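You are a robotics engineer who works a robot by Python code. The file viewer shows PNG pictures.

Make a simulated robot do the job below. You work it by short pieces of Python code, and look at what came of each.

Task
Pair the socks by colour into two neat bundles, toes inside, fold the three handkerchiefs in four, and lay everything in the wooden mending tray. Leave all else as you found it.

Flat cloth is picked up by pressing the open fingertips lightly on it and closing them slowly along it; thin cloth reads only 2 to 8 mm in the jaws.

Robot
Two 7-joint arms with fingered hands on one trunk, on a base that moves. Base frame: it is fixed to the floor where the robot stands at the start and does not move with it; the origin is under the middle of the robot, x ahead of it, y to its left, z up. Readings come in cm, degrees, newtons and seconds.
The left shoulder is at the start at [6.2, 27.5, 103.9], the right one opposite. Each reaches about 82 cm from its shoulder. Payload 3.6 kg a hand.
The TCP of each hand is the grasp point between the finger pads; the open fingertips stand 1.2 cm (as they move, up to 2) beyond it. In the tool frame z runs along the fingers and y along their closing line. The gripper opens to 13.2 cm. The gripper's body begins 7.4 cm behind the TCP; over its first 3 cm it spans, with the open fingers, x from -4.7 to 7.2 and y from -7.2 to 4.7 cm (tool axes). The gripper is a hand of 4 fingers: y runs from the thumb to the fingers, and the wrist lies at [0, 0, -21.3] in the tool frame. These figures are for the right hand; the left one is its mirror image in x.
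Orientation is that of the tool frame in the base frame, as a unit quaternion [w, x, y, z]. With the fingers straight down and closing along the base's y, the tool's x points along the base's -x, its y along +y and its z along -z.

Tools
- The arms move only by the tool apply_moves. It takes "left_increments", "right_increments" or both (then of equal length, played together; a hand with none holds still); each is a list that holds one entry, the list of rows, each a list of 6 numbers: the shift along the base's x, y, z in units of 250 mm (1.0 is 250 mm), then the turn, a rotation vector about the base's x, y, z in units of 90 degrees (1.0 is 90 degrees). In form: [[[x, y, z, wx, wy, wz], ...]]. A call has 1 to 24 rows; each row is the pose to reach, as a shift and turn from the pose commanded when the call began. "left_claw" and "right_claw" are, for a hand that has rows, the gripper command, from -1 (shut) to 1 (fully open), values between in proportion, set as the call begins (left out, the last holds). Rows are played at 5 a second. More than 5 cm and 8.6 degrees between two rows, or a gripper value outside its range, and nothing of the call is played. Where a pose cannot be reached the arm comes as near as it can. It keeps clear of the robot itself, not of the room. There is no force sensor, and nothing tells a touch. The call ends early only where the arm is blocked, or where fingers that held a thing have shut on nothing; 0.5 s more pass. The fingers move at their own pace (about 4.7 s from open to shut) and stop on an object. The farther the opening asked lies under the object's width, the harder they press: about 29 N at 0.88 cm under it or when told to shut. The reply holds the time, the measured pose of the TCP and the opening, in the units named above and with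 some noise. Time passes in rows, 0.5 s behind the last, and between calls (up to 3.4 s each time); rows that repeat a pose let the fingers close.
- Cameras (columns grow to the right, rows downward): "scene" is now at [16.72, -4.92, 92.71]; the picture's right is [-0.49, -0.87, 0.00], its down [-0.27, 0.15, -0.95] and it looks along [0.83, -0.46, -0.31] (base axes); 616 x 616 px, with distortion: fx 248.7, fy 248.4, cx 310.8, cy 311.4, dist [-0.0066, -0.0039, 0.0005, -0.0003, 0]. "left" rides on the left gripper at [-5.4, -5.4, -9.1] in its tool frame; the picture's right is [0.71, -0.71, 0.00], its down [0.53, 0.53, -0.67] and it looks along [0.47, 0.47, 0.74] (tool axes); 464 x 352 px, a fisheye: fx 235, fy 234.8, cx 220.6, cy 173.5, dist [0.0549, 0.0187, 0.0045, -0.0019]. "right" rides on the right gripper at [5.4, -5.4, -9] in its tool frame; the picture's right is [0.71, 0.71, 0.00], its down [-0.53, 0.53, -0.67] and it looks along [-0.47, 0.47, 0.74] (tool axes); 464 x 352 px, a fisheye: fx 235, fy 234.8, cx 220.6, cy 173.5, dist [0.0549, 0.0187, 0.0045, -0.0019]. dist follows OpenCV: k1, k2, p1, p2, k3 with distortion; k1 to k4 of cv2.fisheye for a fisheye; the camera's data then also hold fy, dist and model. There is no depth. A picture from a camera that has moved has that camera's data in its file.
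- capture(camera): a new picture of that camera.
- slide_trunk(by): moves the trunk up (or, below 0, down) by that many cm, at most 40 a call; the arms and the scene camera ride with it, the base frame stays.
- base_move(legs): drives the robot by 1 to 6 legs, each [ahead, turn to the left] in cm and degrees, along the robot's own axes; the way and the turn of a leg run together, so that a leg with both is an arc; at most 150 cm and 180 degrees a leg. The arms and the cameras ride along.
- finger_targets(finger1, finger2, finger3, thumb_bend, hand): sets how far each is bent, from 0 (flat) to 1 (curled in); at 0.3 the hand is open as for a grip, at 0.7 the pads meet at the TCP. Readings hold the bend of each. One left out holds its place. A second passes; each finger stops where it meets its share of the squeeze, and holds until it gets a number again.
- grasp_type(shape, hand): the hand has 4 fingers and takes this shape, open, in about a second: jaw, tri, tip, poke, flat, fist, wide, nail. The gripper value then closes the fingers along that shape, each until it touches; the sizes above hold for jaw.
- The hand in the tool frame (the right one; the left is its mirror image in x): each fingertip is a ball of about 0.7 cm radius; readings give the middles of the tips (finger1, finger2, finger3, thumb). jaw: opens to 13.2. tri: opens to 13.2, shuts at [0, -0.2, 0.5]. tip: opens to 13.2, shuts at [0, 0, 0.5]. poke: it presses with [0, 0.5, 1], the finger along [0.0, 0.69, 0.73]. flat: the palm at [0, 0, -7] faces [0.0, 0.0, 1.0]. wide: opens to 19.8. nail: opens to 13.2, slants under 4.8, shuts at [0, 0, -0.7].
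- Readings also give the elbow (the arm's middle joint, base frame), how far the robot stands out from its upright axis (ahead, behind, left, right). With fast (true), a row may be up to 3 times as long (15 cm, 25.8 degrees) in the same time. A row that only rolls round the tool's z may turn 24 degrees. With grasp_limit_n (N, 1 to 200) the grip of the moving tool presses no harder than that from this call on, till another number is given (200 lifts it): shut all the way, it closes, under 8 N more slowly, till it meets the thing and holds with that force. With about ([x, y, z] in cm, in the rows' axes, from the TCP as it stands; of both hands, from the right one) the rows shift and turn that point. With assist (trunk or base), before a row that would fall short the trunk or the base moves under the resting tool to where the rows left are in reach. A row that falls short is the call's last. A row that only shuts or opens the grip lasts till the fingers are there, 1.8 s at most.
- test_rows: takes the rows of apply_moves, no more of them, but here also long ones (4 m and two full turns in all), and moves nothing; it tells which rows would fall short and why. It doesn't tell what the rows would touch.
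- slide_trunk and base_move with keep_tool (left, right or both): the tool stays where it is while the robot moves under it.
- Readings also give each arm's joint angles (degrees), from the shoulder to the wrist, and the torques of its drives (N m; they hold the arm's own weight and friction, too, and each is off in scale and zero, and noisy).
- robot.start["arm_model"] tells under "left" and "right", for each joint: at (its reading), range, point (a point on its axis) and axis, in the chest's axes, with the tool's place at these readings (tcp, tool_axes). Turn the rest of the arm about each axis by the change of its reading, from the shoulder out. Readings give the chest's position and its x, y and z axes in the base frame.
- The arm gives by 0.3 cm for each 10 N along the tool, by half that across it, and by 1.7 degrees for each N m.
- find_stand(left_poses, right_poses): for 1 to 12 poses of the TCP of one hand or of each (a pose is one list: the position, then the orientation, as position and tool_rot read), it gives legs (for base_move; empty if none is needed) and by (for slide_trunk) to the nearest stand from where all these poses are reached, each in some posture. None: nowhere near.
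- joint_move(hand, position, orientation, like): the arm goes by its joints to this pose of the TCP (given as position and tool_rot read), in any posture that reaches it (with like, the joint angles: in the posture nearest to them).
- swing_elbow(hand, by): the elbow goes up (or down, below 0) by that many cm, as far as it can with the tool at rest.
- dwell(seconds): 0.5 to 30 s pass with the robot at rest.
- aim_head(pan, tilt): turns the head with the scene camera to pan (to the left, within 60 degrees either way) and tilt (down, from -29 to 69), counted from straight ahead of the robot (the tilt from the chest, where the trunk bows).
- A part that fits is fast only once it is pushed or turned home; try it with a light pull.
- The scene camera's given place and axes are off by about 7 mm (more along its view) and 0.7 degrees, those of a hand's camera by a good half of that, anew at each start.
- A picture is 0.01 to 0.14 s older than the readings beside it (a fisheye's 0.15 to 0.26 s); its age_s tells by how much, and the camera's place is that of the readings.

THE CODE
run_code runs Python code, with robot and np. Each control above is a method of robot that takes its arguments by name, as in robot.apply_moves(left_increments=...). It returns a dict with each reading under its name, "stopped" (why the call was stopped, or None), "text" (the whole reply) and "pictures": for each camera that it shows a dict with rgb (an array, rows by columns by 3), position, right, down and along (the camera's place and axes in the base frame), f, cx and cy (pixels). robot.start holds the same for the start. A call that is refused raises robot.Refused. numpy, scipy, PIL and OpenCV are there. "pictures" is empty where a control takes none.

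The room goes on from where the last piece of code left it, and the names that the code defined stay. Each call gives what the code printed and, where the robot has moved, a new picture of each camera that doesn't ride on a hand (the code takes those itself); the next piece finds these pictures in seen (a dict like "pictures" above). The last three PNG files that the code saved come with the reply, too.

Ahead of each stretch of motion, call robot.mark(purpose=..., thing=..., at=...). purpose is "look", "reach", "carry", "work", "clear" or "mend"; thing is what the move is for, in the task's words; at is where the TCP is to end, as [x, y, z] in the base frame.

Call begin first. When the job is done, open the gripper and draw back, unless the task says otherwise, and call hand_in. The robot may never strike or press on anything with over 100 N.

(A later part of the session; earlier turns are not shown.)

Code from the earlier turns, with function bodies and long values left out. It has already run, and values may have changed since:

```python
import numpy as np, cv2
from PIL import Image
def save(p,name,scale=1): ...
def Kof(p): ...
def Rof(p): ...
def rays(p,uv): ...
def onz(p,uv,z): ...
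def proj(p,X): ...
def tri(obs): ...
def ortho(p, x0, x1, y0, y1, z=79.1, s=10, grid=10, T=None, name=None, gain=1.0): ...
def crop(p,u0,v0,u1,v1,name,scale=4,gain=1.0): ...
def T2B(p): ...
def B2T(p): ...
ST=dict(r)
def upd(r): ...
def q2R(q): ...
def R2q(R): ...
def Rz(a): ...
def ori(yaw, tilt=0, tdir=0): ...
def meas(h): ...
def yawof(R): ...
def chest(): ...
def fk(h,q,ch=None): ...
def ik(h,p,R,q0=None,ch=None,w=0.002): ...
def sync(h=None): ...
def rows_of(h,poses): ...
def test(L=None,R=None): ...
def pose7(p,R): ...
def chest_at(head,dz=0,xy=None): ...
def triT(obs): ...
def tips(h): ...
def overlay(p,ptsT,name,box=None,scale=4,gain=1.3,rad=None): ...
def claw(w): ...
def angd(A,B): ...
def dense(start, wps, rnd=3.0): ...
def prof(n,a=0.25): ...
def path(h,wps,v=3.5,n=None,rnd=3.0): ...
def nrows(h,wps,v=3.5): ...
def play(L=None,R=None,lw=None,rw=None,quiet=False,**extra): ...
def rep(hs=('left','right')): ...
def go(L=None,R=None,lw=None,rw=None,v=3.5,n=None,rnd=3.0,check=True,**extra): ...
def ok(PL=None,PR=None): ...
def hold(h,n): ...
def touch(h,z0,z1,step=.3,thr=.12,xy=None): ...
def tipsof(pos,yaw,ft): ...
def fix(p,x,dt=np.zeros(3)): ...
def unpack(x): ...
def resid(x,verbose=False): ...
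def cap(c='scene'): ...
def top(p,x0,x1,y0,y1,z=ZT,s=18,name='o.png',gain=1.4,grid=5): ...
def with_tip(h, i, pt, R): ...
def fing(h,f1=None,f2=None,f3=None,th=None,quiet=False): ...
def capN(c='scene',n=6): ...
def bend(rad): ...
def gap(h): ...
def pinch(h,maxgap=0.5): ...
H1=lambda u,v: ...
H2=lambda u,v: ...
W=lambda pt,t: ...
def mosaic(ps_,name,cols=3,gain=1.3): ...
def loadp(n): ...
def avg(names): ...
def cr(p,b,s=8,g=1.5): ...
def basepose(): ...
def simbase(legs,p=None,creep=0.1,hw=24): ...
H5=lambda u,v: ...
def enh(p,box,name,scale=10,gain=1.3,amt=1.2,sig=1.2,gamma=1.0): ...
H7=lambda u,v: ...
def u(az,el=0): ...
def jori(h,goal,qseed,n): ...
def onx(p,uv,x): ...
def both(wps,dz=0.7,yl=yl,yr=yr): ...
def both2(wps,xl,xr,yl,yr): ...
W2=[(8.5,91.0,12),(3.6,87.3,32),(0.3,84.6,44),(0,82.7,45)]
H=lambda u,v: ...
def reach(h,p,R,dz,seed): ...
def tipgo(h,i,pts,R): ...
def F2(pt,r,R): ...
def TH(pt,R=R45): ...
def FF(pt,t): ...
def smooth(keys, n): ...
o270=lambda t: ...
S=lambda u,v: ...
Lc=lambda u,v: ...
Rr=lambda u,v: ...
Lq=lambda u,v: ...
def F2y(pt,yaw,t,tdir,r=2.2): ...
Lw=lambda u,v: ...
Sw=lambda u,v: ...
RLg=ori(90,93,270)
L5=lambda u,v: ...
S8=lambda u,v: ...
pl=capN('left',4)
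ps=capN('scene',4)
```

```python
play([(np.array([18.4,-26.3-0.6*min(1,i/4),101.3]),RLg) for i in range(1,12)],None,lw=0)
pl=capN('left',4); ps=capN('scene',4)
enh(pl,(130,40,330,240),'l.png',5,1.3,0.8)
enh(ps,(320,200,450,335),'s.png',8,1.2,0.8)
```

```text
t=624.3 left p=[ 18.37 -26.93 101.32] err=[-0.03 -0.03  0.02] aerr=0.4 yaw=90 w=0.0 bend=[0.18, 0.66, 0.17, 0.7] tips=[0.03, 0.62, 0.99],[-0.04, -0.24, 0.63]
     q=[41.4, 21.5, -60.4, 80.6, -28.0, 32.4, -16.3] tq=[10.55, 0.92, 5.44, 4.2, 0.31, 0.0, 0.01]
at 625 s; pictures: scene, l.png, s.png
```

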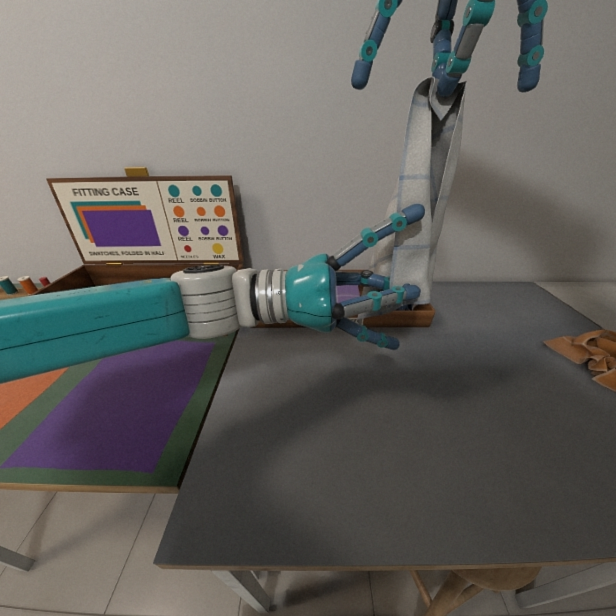

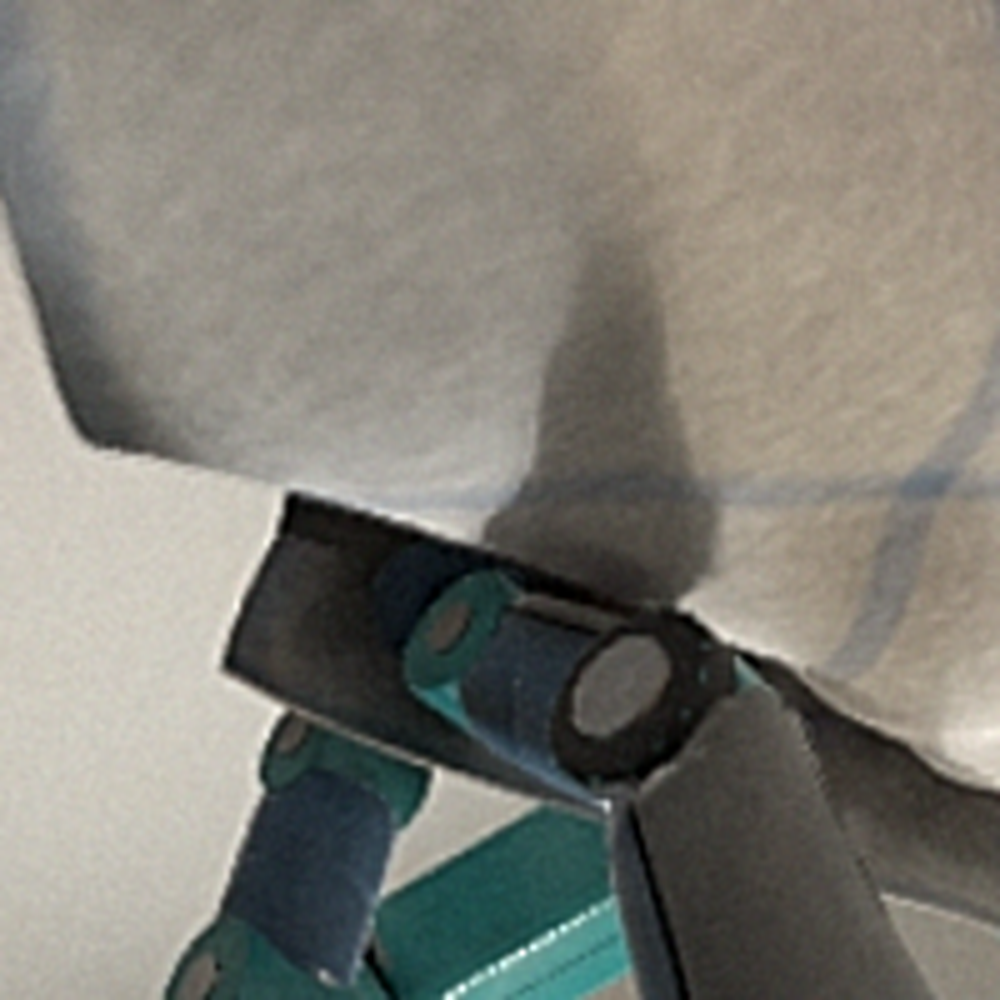

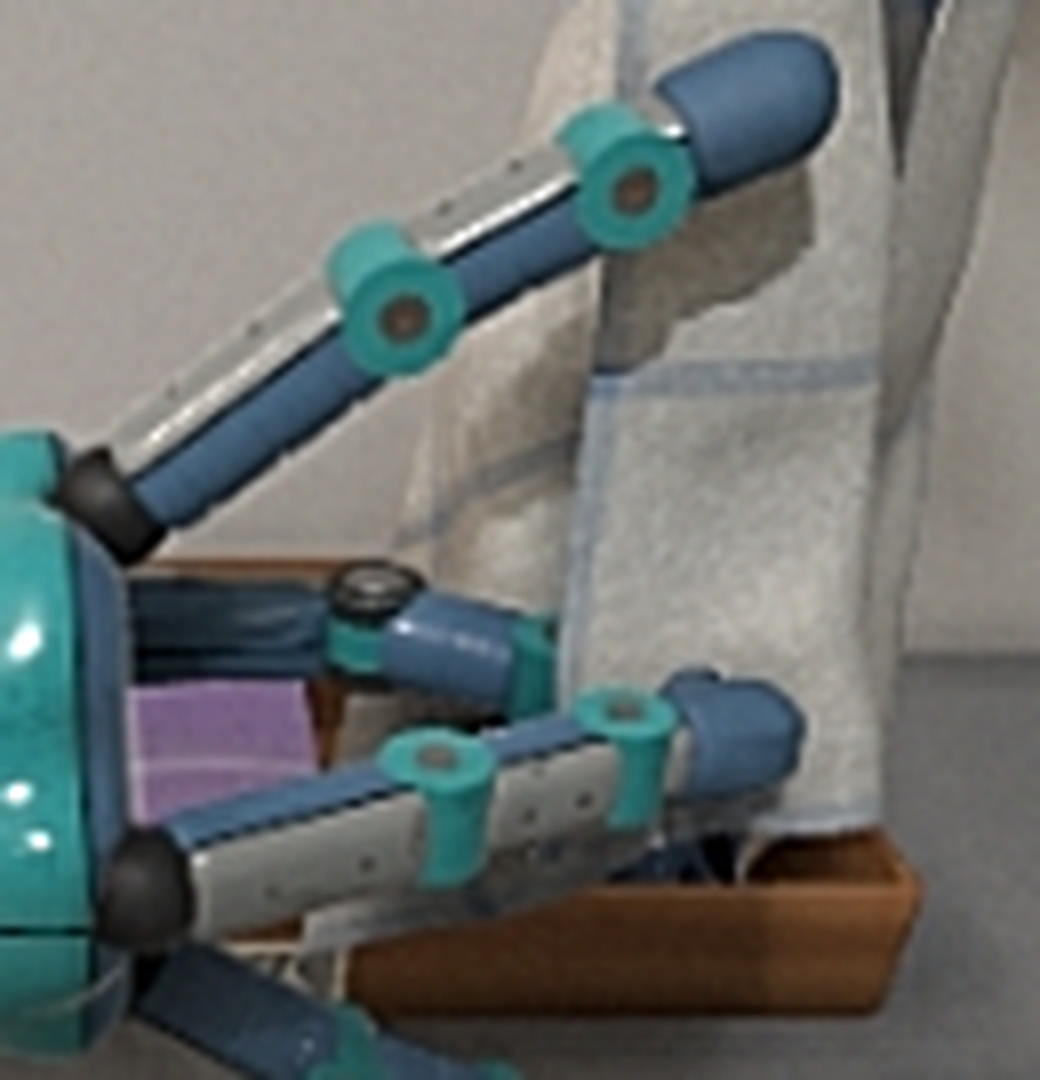

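```python
print(ST['left_fingertips'])
L=[([19,-19,103.5],ori(90,75,270)),([22,-10,107],ori(90,35,270)),([24,-6.7,109],ori(90))]
PL=path('left',L,n=22,rnd=4)
q=np.array(ST['left_joint angles'],float)
for i,(p,R_) in enumerate(PL):
    q,e,a=ik('left',np.array(p,float),R_,q0=q)
    if i%2: print(np.round(p,1),np.round(q),round(e,1),round(a,1))
print(test(PL,None).split('\n')[0])
```

```text
[[-8.37, -0.03, 0.05], [0.03, 0.62, 0.99], [8.6, -0.06, -0.1], [-0.04, -0.24, 0.63]]
[ 18.5 -25.1 101.8] [ 44.  27. -63.  85. -29.  30. -12.] 0.0 0.0
[ 18.8 -22.1 102.6] [ 50.  35. -69.  92. -30.  25.  -4.] 0.0 0.0
[ 19.2 -18.6 103.7] [ 61.  45. -78.  99. -31.  22.   6.] 0.0 0.0
[ 20.  -16.1 104.6] [ 75.  50. -89. 102. -33.  21.  16.] 0.0 0.0
[ 20.7 -13.8 105.5] [  88.   52. -100.  103.  -36.   23.   25.] 0.0 0.0
[ 21.5 -11.4 106.4] [  99.   51. -108.  102.  -38.   27.   33.] 0.0 0.0
[ 22.2  -9.7 107.2] [ 108.   48. -115.  101.  -41.   33.   40.] 0.0 0.0
[ 22.8  -8.6 107.8] [ 115.   43. -119.   98.  -43.   39.   46.] 0.0 0.0
[ 23.4  -7.7 108.4] [ 119.   38. -123.   94.  -44.   46.   49.] 0.0 0.0
[ 23.8  -7.1 108.8] [ 121.   34. -124.   91.  -44.   51.   51.] 0.0 0.0
[ 24.   -6.7 109. ] [ 122.   32. -125.   89.  -45.   54.   52.] 0.0 0.0
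every row is in reach
at 625 s; pictures: scene
```

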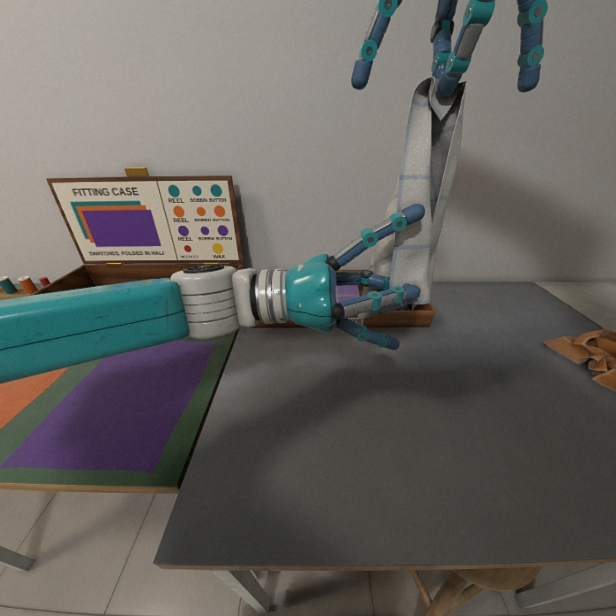

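```python
PR=[]
for i,(p,R_) in enumerate(PL):
    s=(i+1)/len(PL); w=np.clip((s-0.1)/0.8,0,1); w=w*w*(3-2*w)
    PR.append((np.array([25-1*w,-29+3.0*w,120-11.6*w]),ori(90,5*(1-w),0)))
print(np.round([np.linalg.norm(a[0]-b[0]) for a,b in zip(PL,PR)],1))
robot.mark(purpose='work',thing='white handkerchief',at=list(T2B([24,-6.7,109])))
if max(np.linalg.norm(a[0]-b[0]) for a,b in zip(PL,PR))<20.2 and ok(PL,PR): play(PL,PR)
robot.dwell(seconds=0.8)
ps=capN('scene',4); pl=capN('left',3); pr=capN('right',3)
enh(ps,(150,100,480,420),'s.png',3,1.2,0.8)
enh(pl,(0,0,464,352),'l.png',2,1.2,0.8)
enh(pr,(0,0,464,352),'r.png',2,1.2,0.8)
```

```text
[19.8 19.7 19.6 19.4 19.1 18.9 18.5 18.  17.7 17.4 17.4 17.5 17.6 17.7
 17.8 17.9 18.1 18.4 18.7 18.9 19.2 19.3]
t=629.7 left p=[ 23.97  -6.7  109.09] err=[-0.03 -0.    0.09] aerr=0.4 yaw=90 w=0.0 bend=[0.28, 0.65, 0.27, 0.7] tips=[0.03, 0.62, 0.99],[-0.04, -0.24, 0.63]
     q=[123.9, 31.8, -126.9, 89.8, -43.2, 53.1, 51.5] tq=[12.67, 5.11, 3.71, -2.45, -0.04, -0.15, 0.01]
t=629.7 right p=[ 23.99 -26.01 108.49] err=[-0.01 -0.01  0.09] aerr=0.3 yaw=90 w=0.0 bend=[0.26, 0.69, 0.27, 0.7] tips=[0.0, 0.72, 0.75],[0.0, -0.61, 0.71]
     q=[92.4, 37.2, -80.3, 88.6, -82.4, 84.4, 69.4] tq=[11.57, 3.62, 5.36, -0.66, -0.03, -0.06, 0.0]
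at 631 s; pictures: scene, s.png, l.png, r.png
```

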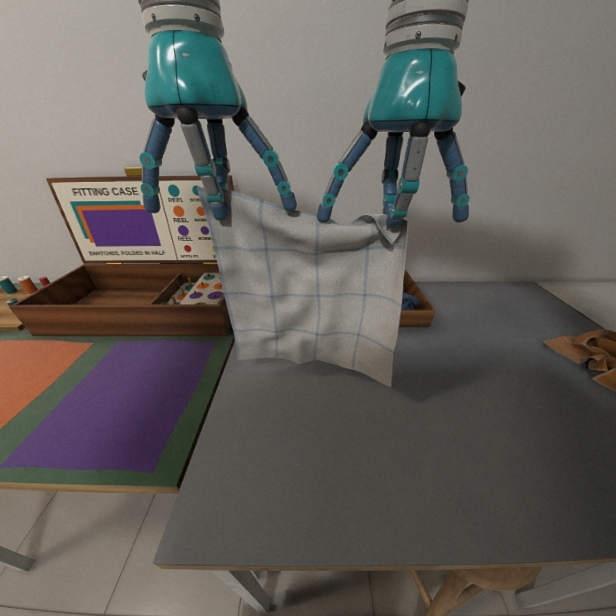

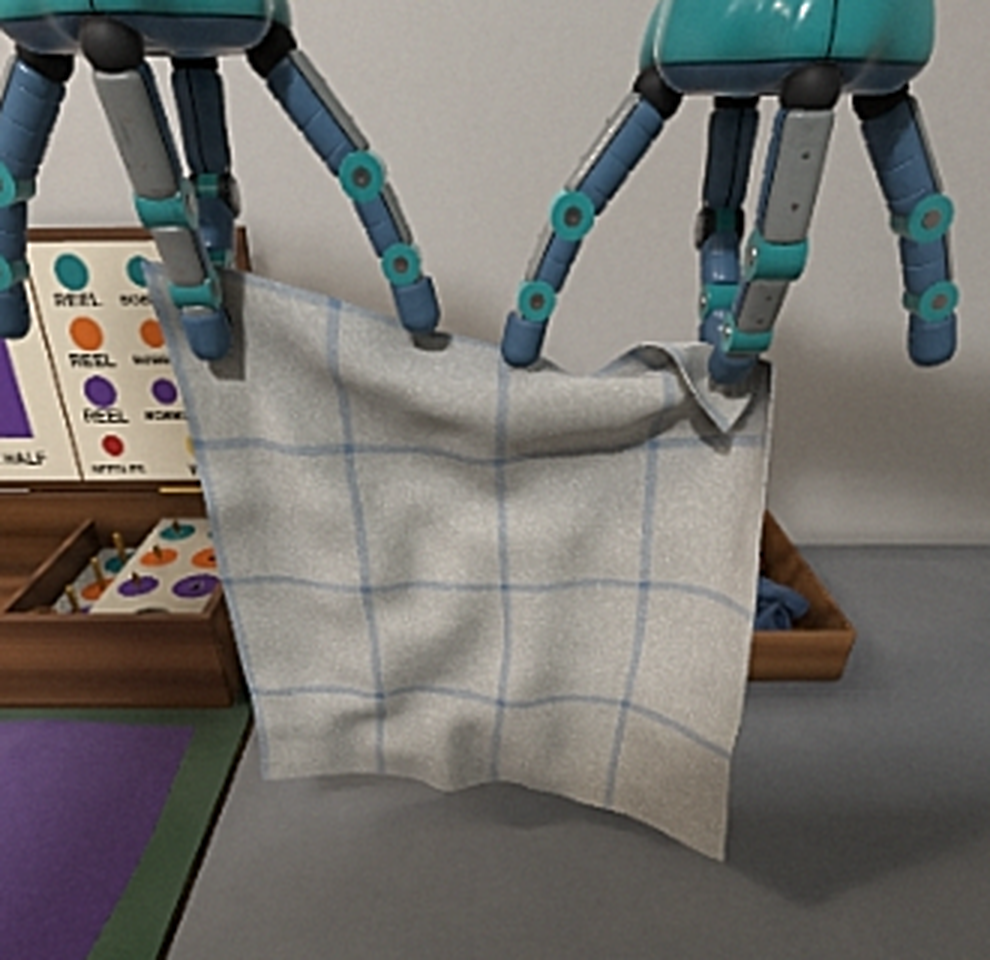

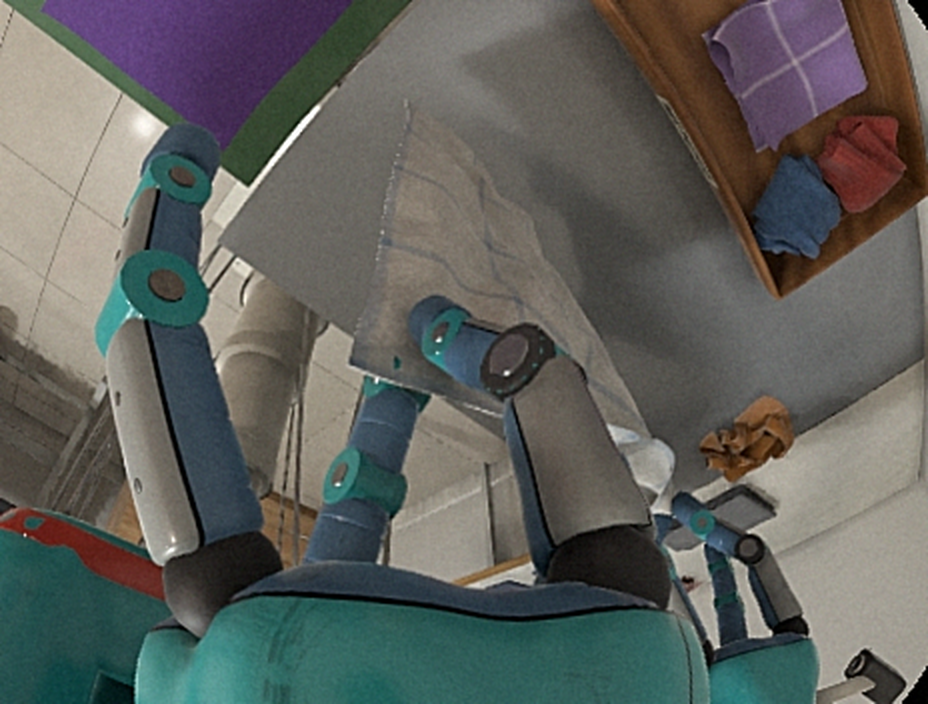

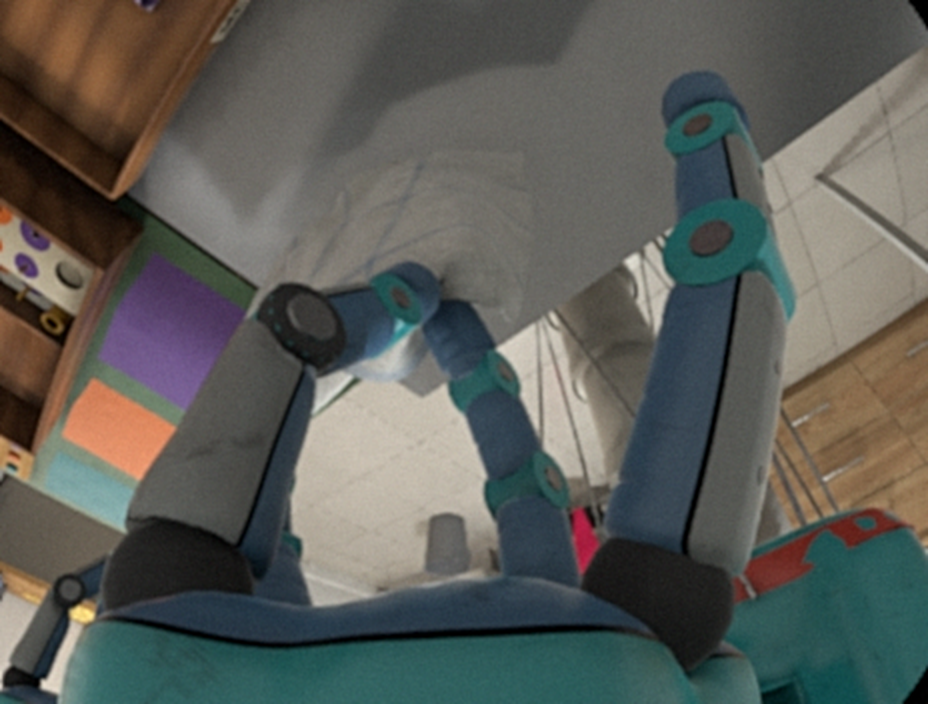

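```python
S3=lambda u,v:(150+u/3,100+v/3)
for name,pts in dict(top=[(145,262),(335,302),(503,352),(668,385),(772,365)],row1=[(200,443),(346,447),(500,462),(652,445),(768,437)],row2=[(228,580),(365,590),(505,587),(640,583),(752,612)],row3=[(252,693),(378,695),(502,704),(624,704),(732,757)],bot=[(265,778),(382,772),(497,779),(610,807),(724,860)]).items():
    print(name,np.round(onx(ps,[S3(*p) for p in pts],24.2)[:,1:],1).tolist())
print('bl',triT([(ps,S3(265,778)),(pl,(204,51))]),'br',triT([(ps,S3(724,860)),(pr,(262,76))]))
print('tl',triT([(ps,S3(145,262)),(pl,(175.5,182))]))
```

```text
top [[-4.9, 111.0], [-11.5, 109.6], [-17.7, 107.8], [-24.1, 106.5], [-28.0, 107.2]]
row1 [[-5.4, 104.3], [-11.3, 104.1], [-17.6, 103.4], [-23.8, 104.1], [-28.5, 104.4]]
row2 [[-5.3, 97.8], [-11.5, 97.2], [-17.9, 97.3], [-24.1, 97.5], [-29.6, 95.9]]
row3 [[-5.2, 91.1], [-11.5, 90.9], [-17.8, 90.3], [-24.1, 90.2], [-30.4, 86.4]]
bot [[-4.8, 85.0], [-11.3, 85.4], [-17.6, 84.8], [-24.1, 82.5], [-31.5, 77.7]]
bl (array([23.65, -4.81, 85.54]), array([0.17, 0.17])) br (array([ 17.67, -28.23,  86.05]), array([0.03, 0.03]))
tl (array([ 23.66,  -4.93, 111.  ]), array([0.19, 0.19]))
at 631 s; pictures: none, as the robot has not moved
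```

```python
yl,yr=-6.7,-26.5
W=[(16,108,0),(13.5,106,0),(15.0,103.6,0),(20.7,98.2,0),(26.2,92.8,0)]
L=[([x,yl,z],ori(90,t,0)) for x,z,t in W]; R=[([x,yr,z-0.5],ori(90,t,0)) for x,z,t in W]
robot.mark(purpose='work',thing='white handkerchief',at=list(T2B([26.2,yl,92.8])))
go(L=L[:2],R=R[:2],v=1.8,rnd=1.5)
go(L=L[2:],R=R[2:],v=1.6,rnd=1.5)
ps=capN('scene',4)
top(ps,6,34,-36,2,s=26,name='o.png',gain=1.2,grid=2)
```

```text
t=632.6 left p=[ 13.42  -6.7  106.03] err=[-0.08 -0.    0.03] aerr=0.2 yaw=90 w=0.0 bend=[0.28, 0.65, 0.27, 0.7] tips=[0.03, 0.62, 0.99],[-0.04, -0.24, 0.63]
     q=[132.1, 31.2, -131.4, 114.6, -48.7, 36.4, 67.8] tq=[10.85, 4.29, 2.77, -1.49, -0.12, -0.21, 0.03]
t=632.6 right p=[ 13.48 -26.46 105.61] err=[-0.02  0.04  0.11] aerr=0.2 yaw=90 w=0.0 bend=[0.26, 0.69, 0.27, 0.7] tips=[0.0, 0.72, 0.75],[0.0, -0.61, 0.71]
     q=[89.8, 42.3, -81.6, 114.1, -86.8, 80.6, 89.4] tq=[10.26, 3.26, 5.24, -0.43, 0.0, -0.02, 0.02]
t=636.5 left p=[26.18 -6.65 92.87] err=[-0.02  0.05  0.07] aerr=0.2 yaw=90 w=0.0 bend=[0.28, 0.65, 0.27, 0.7] tips=[0.03, 0.62, 0.99],[-0.04, -0.24, 0.63]
     q=[104.6, 20.3, -130.9, 76.7, -50.3, 42.1, 51.9] tq=[14.07, 4.56, 3.06, -1.79, -0.18, -0.29, 0.0]
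t=636.5 right p=[ 26.2  -26.54  92.44] err=[-0.   -0.04  0.14] aerr=0.2 yaw=90 w=0.0 bend=[0.26, 0.69, 0.27, 0.7] tips=[0.0, 0.72, 0.75],[0.0, -0.61, 0.71]
     q=[78.9, 28.4, -88.2, 75.7, -92.9, 71.1, 63.4] tq=[12.14, 3.84, 4.83, 0.43, 0.0, -0.06, 0.07]
at 636 s; pictures: scene, o.png
```

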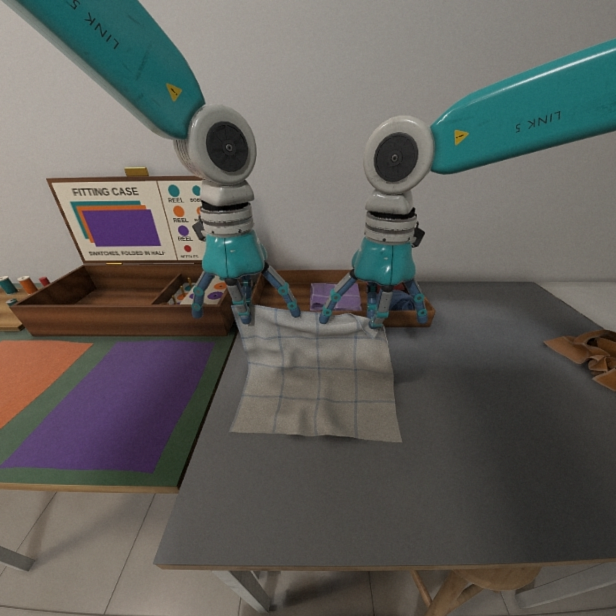

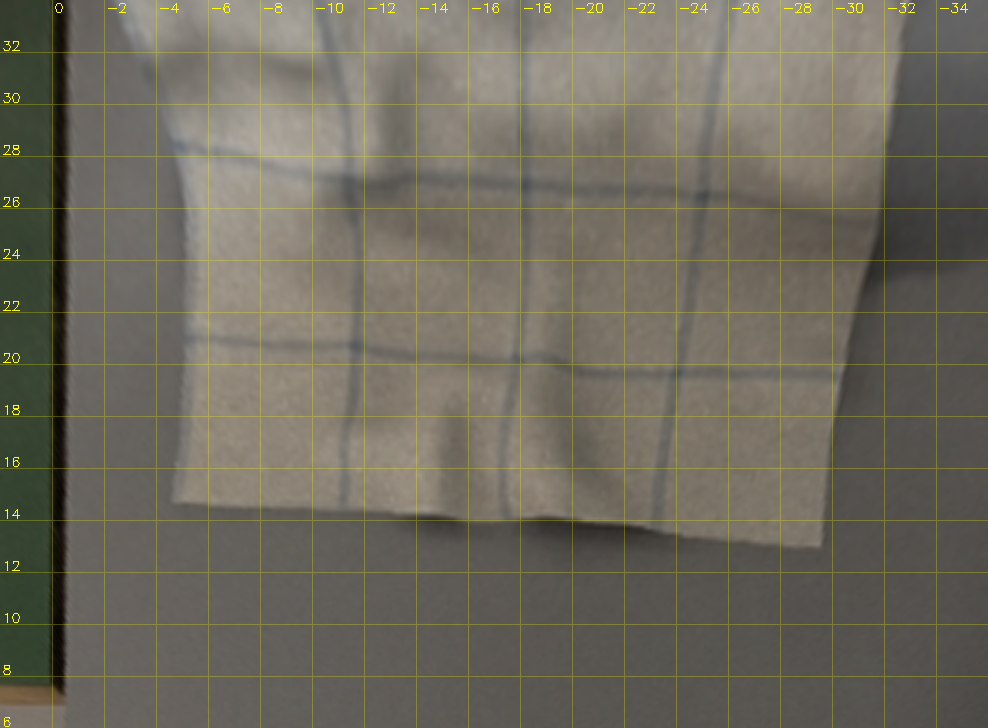

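```python
L,R=both2(W2,16.9,16.0,-6.6,-26.3)
R=[(np.array(p)-np.array([0,0,0.9*min(1,(p[2]-82.7)/8)]),R_) for p,R_ in R]
robot.mark(purpose='work',thing='white handkerchief',at=list(T2B([16.9,-6.6,82.7])))
go(L=L,R=R,v=1.6,rnd=1.5)
ps=capN('scene',4); pl=capN('left',3); pr=capN('right',3)
enh(ps,(190,330,450,480),'s.png',4,1.3,0.8)
enh(pl,(0,0,464,352),'l.png',2,1.2,0.8)
enh(pr,(0,0,464,352),'r.png',2,1.2,0.8)
```

```text
t=641.2 left p=[16.88 -6.62 82.74] err=[-0.02 -0.02  0.04] aerr=0.2 yaw=90 w=0.0 bend=[0.28, 0.65, 0.27, 0.7] tips=[0.03, 0.62, 0.99],[-0.02, -0.16, 0.64]
     q=[82.2, 13.4, -130.9, 106.3, -160.5, 75.8, 148.9] tq=[11.31, 3.44, 3.56, 2.12, -0.24, 0.25, 0.02]
t=641.2 right p=[ 15.99 -26.26  82.84] err=[-0.01  0.04  0.11] aerr=0.5 yaw=90 w=0.0 bend=[0.26, 0.69, 0.27, 0.7] tips=[0.0, 0.72, 0.75],[0.0, -0.61, 0.71]
     q=[74.3, 17.5, -121.5, 106.5, -163.4, 81.1, 138.3] tq=[9.67, 2.75, 3.77, 1.81, -0.15, 0.56, -0.06]
at 641 s; pictures: scene, s.png, l.png, r.png
```

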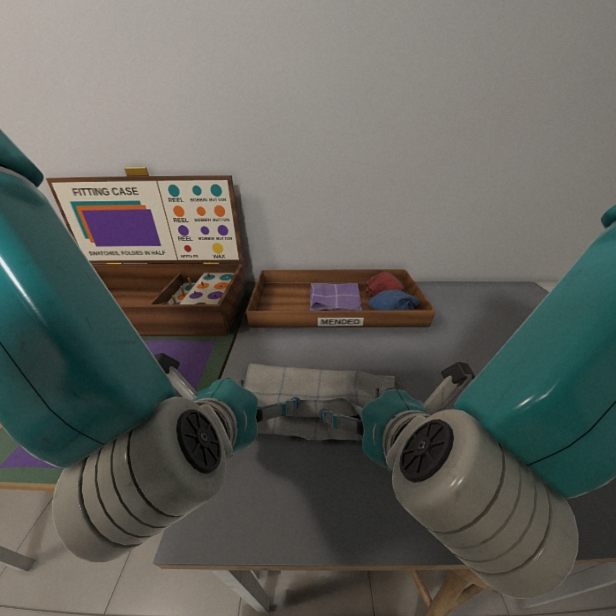

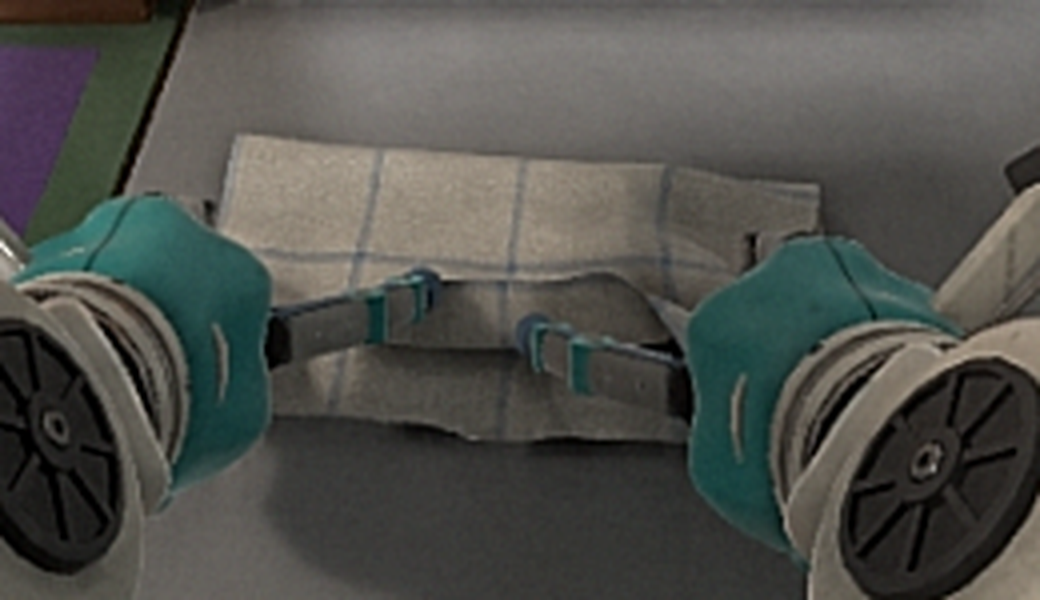

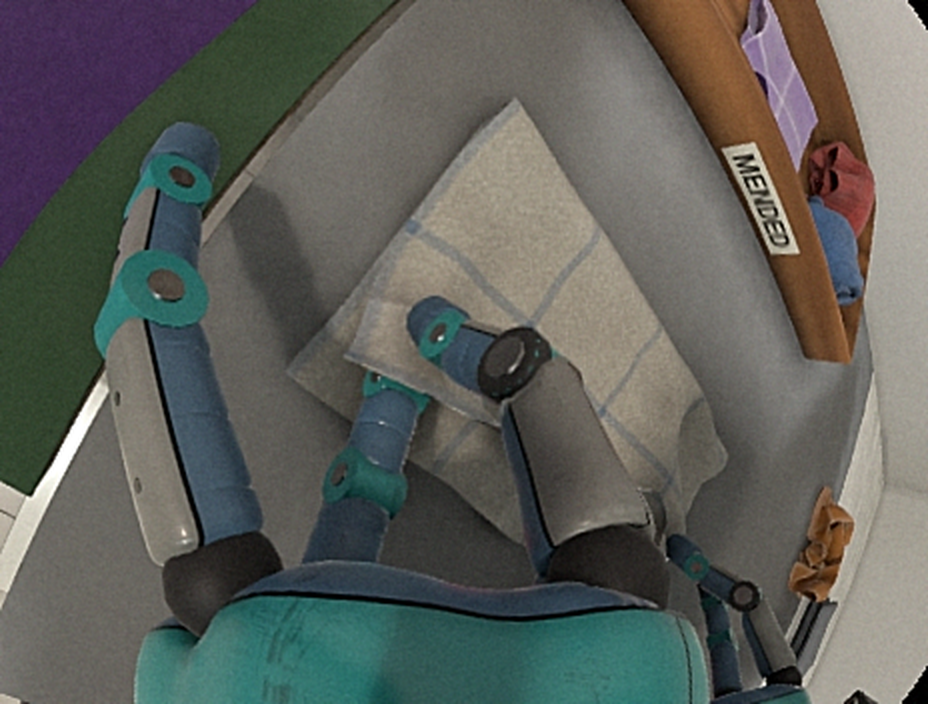

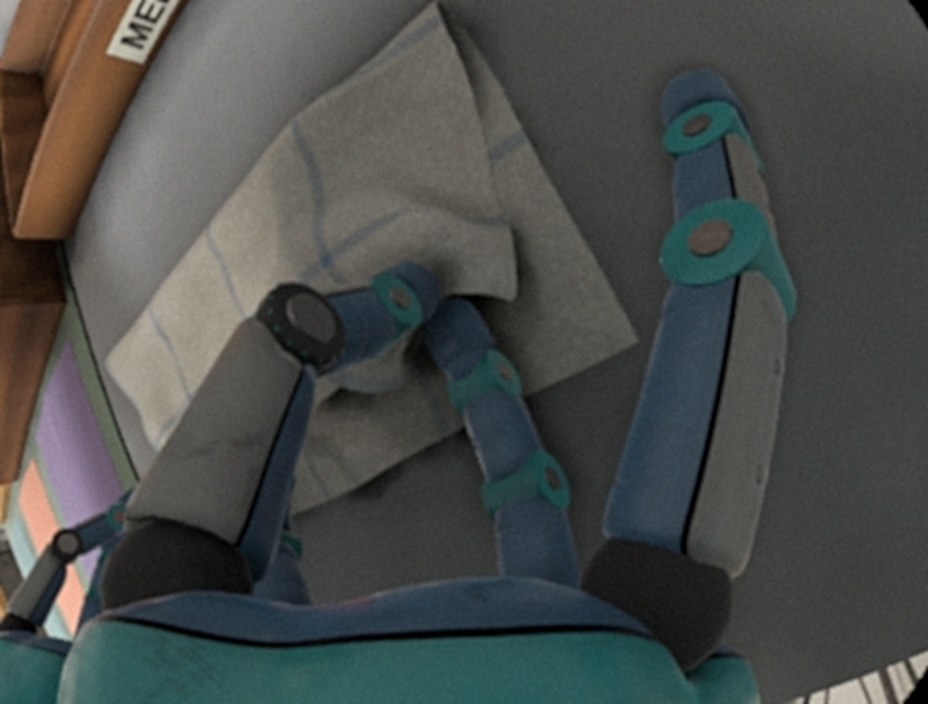

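```python
s=capN('scene',6); l=capN('left',4); r_=capN('right',4)
Image.fromarray(s['rgb']).resize((1232,1232),Image.LANCZOS).save('a.png')
Image.fromarray(np.hstack([l['rgb'],r_['rgb']])).resize((1856,704),Image.LANCZOS).save('b.png')
top(s,-2,36,-36,4,s=24,name='c.png',gain=1.1)
print(tips('left'),tips('right'), ST['left_bend'],ST['right_bend'])
```

```text
[[ 17.2    0.85  82.46]
 [ 17.15  -6.65  81.6 ]
 [ 17.16 -14.19  82.44]
 [ 17.45  -6.6   82.4 ]] [[ 16.18 -33.88  82.54]
 [ 16.01 -26.25  81.8 ]
 [ 16.35 -18.77  82.57]
 [ 16.93 -26.26  82.76]] [0.28, 0.65, 0.27, 0.7] [0.26, 0.69, 0.27, 0.7]
at 641 s; pictures: a.png, b.png, c.png
```

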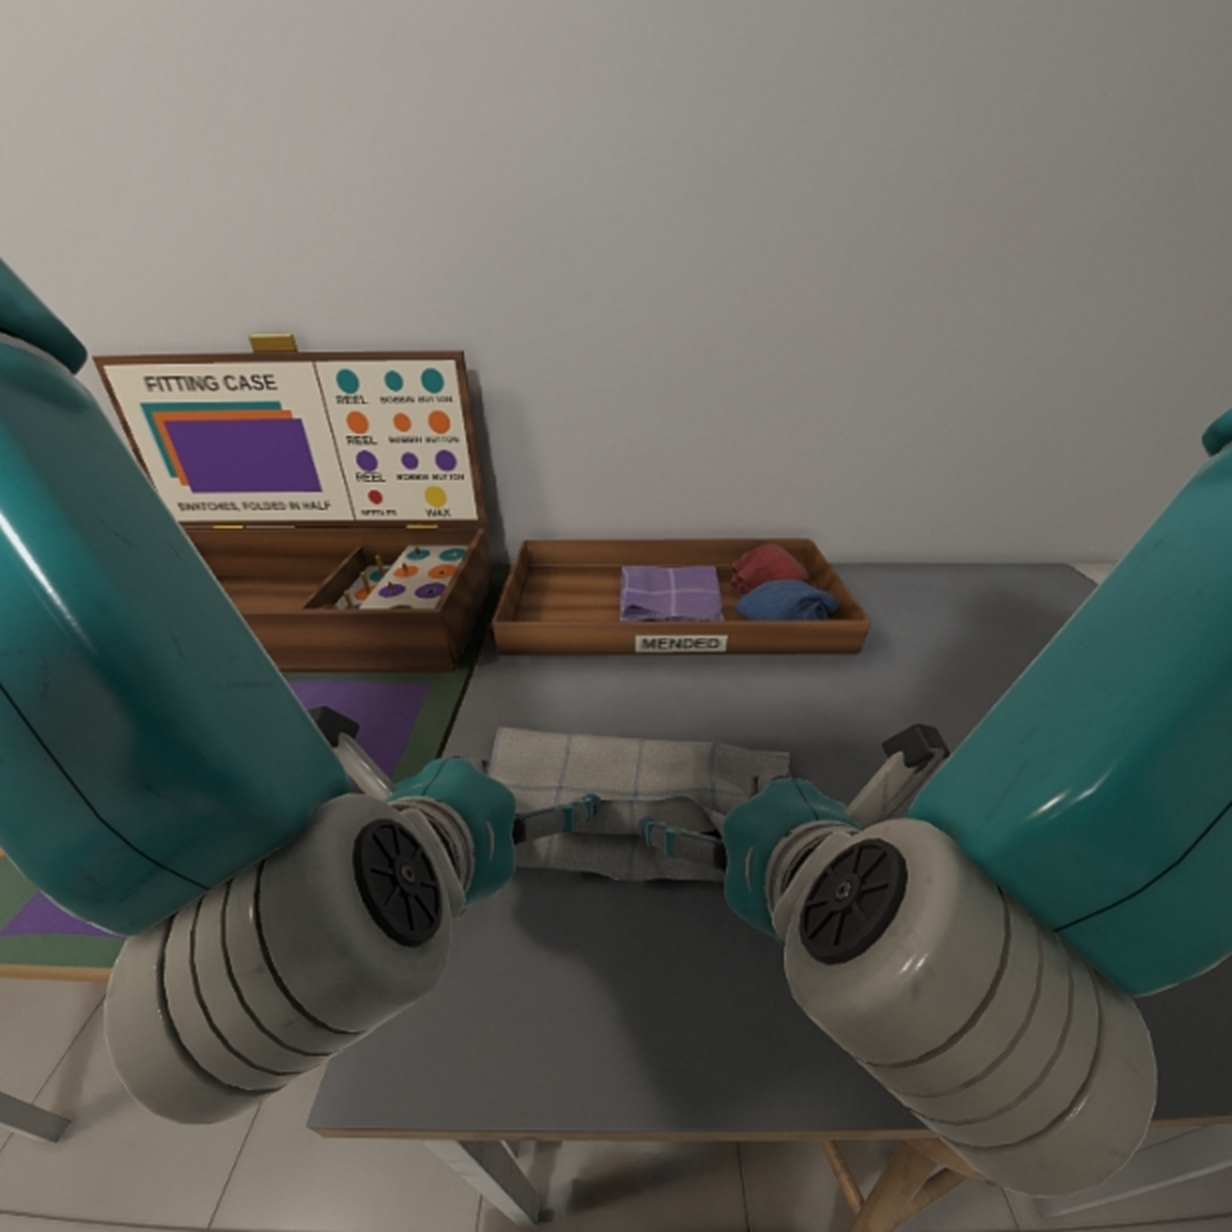

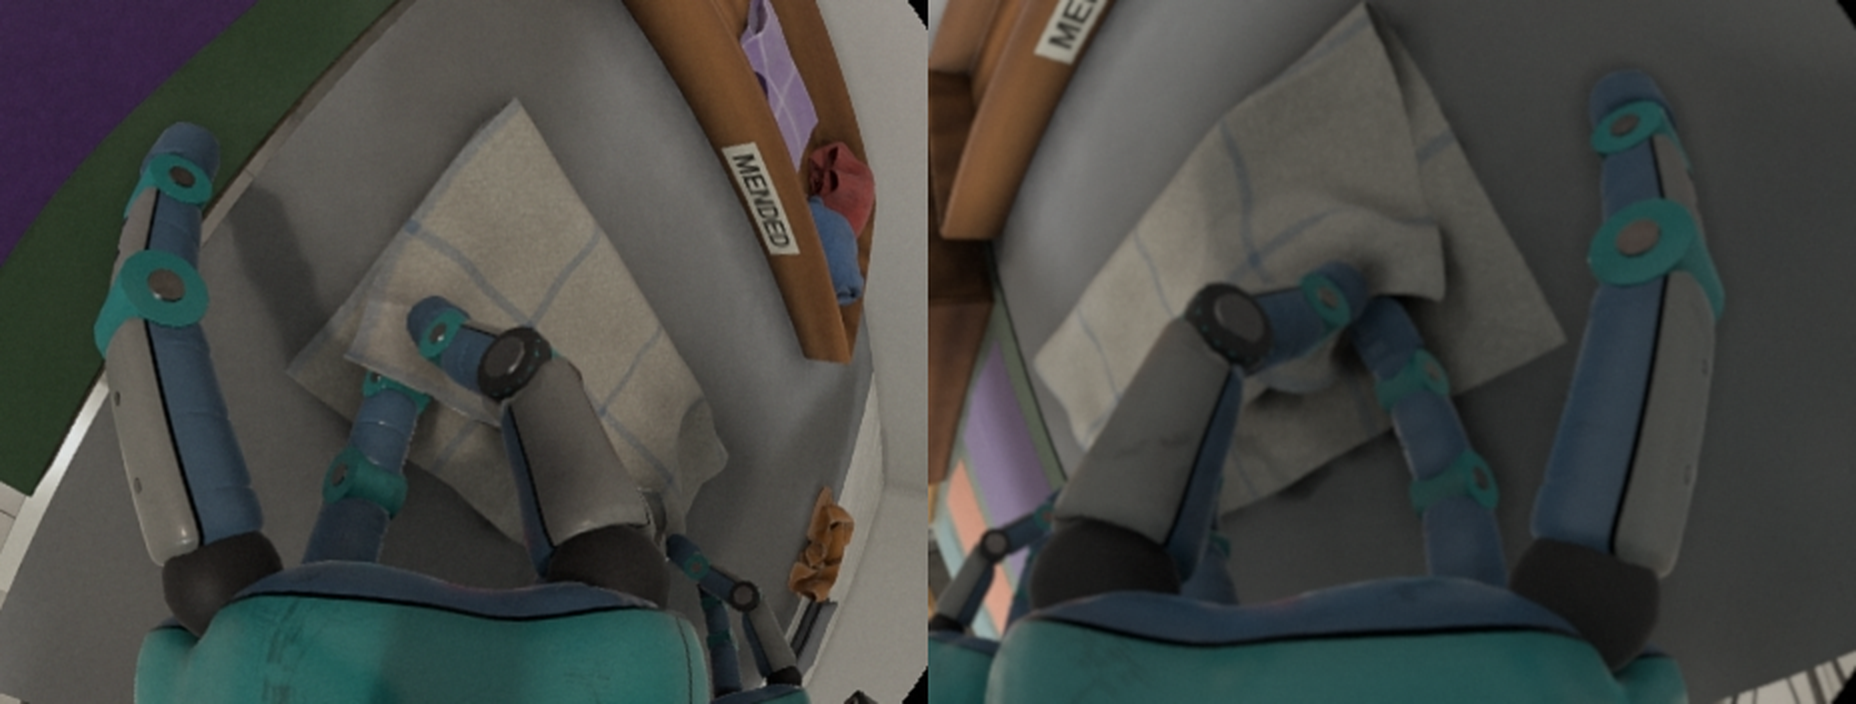

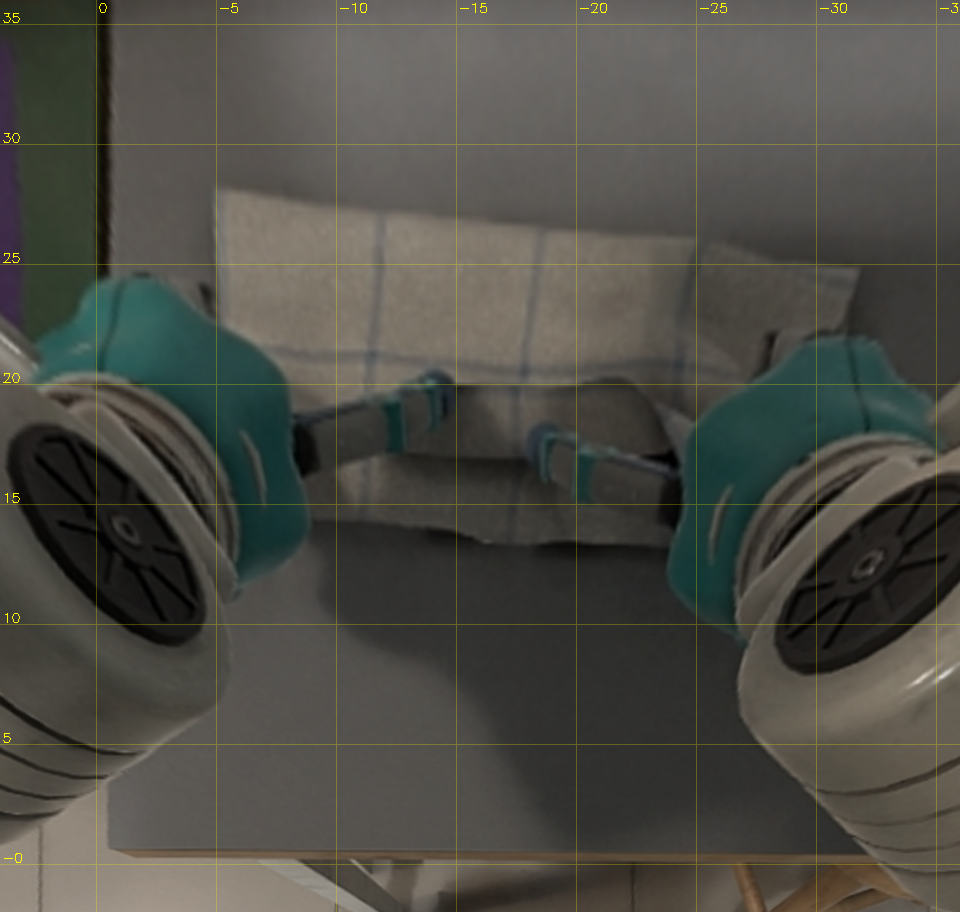

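```python
enh(s,(235,355,405,450),'a.png',scale=8,gain=1.6)
enh(r_,(40,0,340,270),'b.png',scale=4,gain=2.0)
print(B2T(onz(r_,[[256,149],[317,171],[219,2]],82.0)), B2T(onz(r_,[[256,149],[317,171],[219,2]],80.3)))
print(B2T(onz(l,[[172,178],[144,186],[257,50]],82.0)), B2T(onz(l,[[172,178],[144,186],[257,50]],80.3)))
```

```text
[[ 15.4  -28.18  82.  ]
 [ 12.91 -30.08  82.  ]
 [ 23.57 -31.41  82.  ]] [[ 15.76 -27.62  80.3 ]
 [ 12.88 -29.83  80.3 ]
 [ 25.2  -31.36  80.3 ]]
[[15.53 -5.07 82.  ]
 [14.4  -4.01 82.  ]
 [25.46 -5.03 82.  ]] [[15.66 -5.68 80.3 ]
 [14.36 -4.47 80.3 ]
 [27.02 -5.63 80.3 ]]
at 641 s; pictures: a.png, b.png
```

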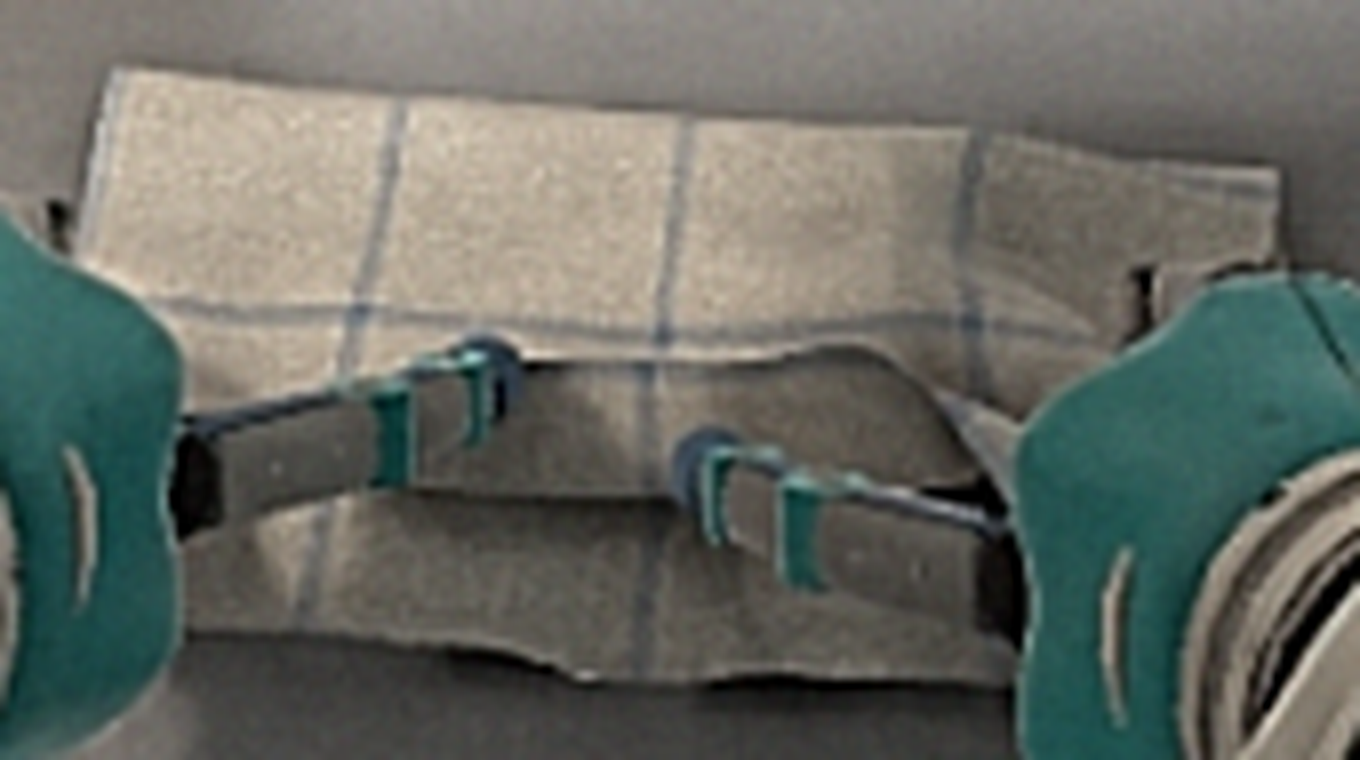

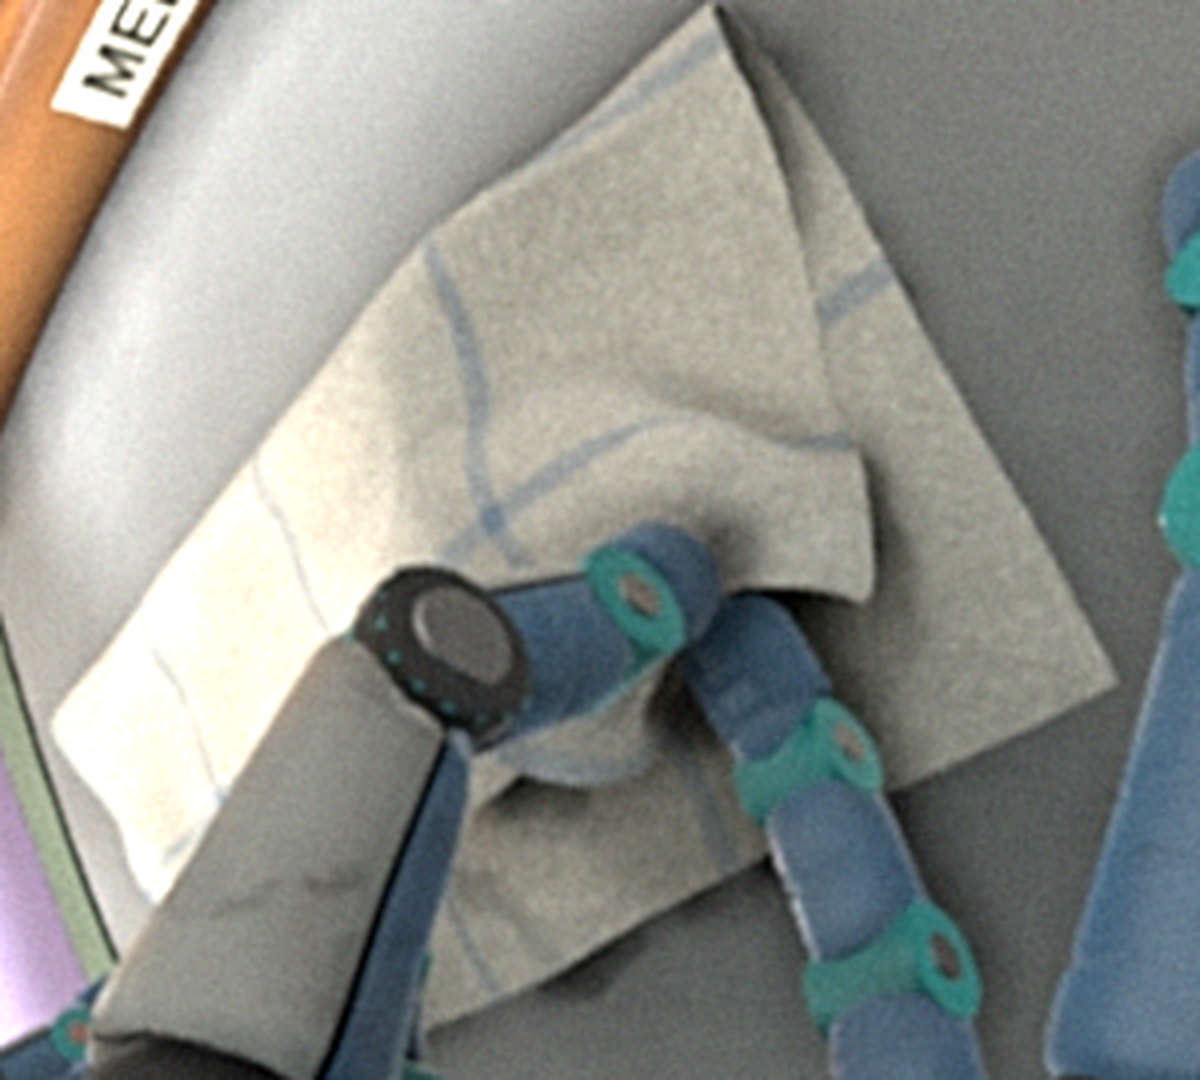

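```python
robot.mark(purpose='clear',thing='white handkerchief',at=list(T2B([16.0,-26.3,82.8])))
play(L=[([16.9,-6.6,82.85],ori(90,45,0))]*5,R=[([16.0,-26.3,82.85],ori(90,45,0))]*5,lw=2.4,rw=2.4)
s=capN('scene',6); l=capN('left',4); r_=capN('right',4)
enh(s,(235,355,405,450),'a.png',scale=8,gain=1.6)
enh(r_,(40,0,340,270),'b.png',scale=4,gain=2.0)
print(tips('left'),tips('right'))
```

```text
t=642.4 left p=[16.83 -6.61 82.89] err=[-0.07 -0.01  0.04] aerr=0.2 yaw=90 w=2.52 bend=[0.06, 0.63, 0.06, 0.63] tips=[0.0, 1.89, 0.49],[-0.02, -1.94, 0.54]
     q=[82.3, 13.5, -130.8, 106.6, -160.4, 76.0, 148.9] tq=[10.85, 3.09, 3.13, 1.77, -0.27, 0.23, 0.04]
t=642.4 right p=[ 15.98 -26.28  82.93] err=[-0.02  0.02  0.08] aerr=0.5 yaw=90 w=2.52 bend=[0.09, 0.63, 0.05, 0.62] tips=[0.02, 1.85, 0.51],[0.01, -1.98, 0.49]
     q=[74.3, 17.6, -121.4, 106.7, -163.3, 81.2, 138.2] tq=[9.07, 2.25, 3.66, 1.51, -0.17, 0.47, -0.01]
[[ 16.3    2.88  83.39]
 [ 15.84  -6.61  81.21]
 [ 16.2  -16.13  83.6 ]
 [ 18.58  -6.59  83.88]] [[ 15.54 -35.49  83.23]
 [ 15.02 -26.29  81.27]
 [ 15.38 -16.66  83.54]
 [ 17.73 -26.3   83.97]]
at 642 s; pictures: scene, a.png, b.png
```

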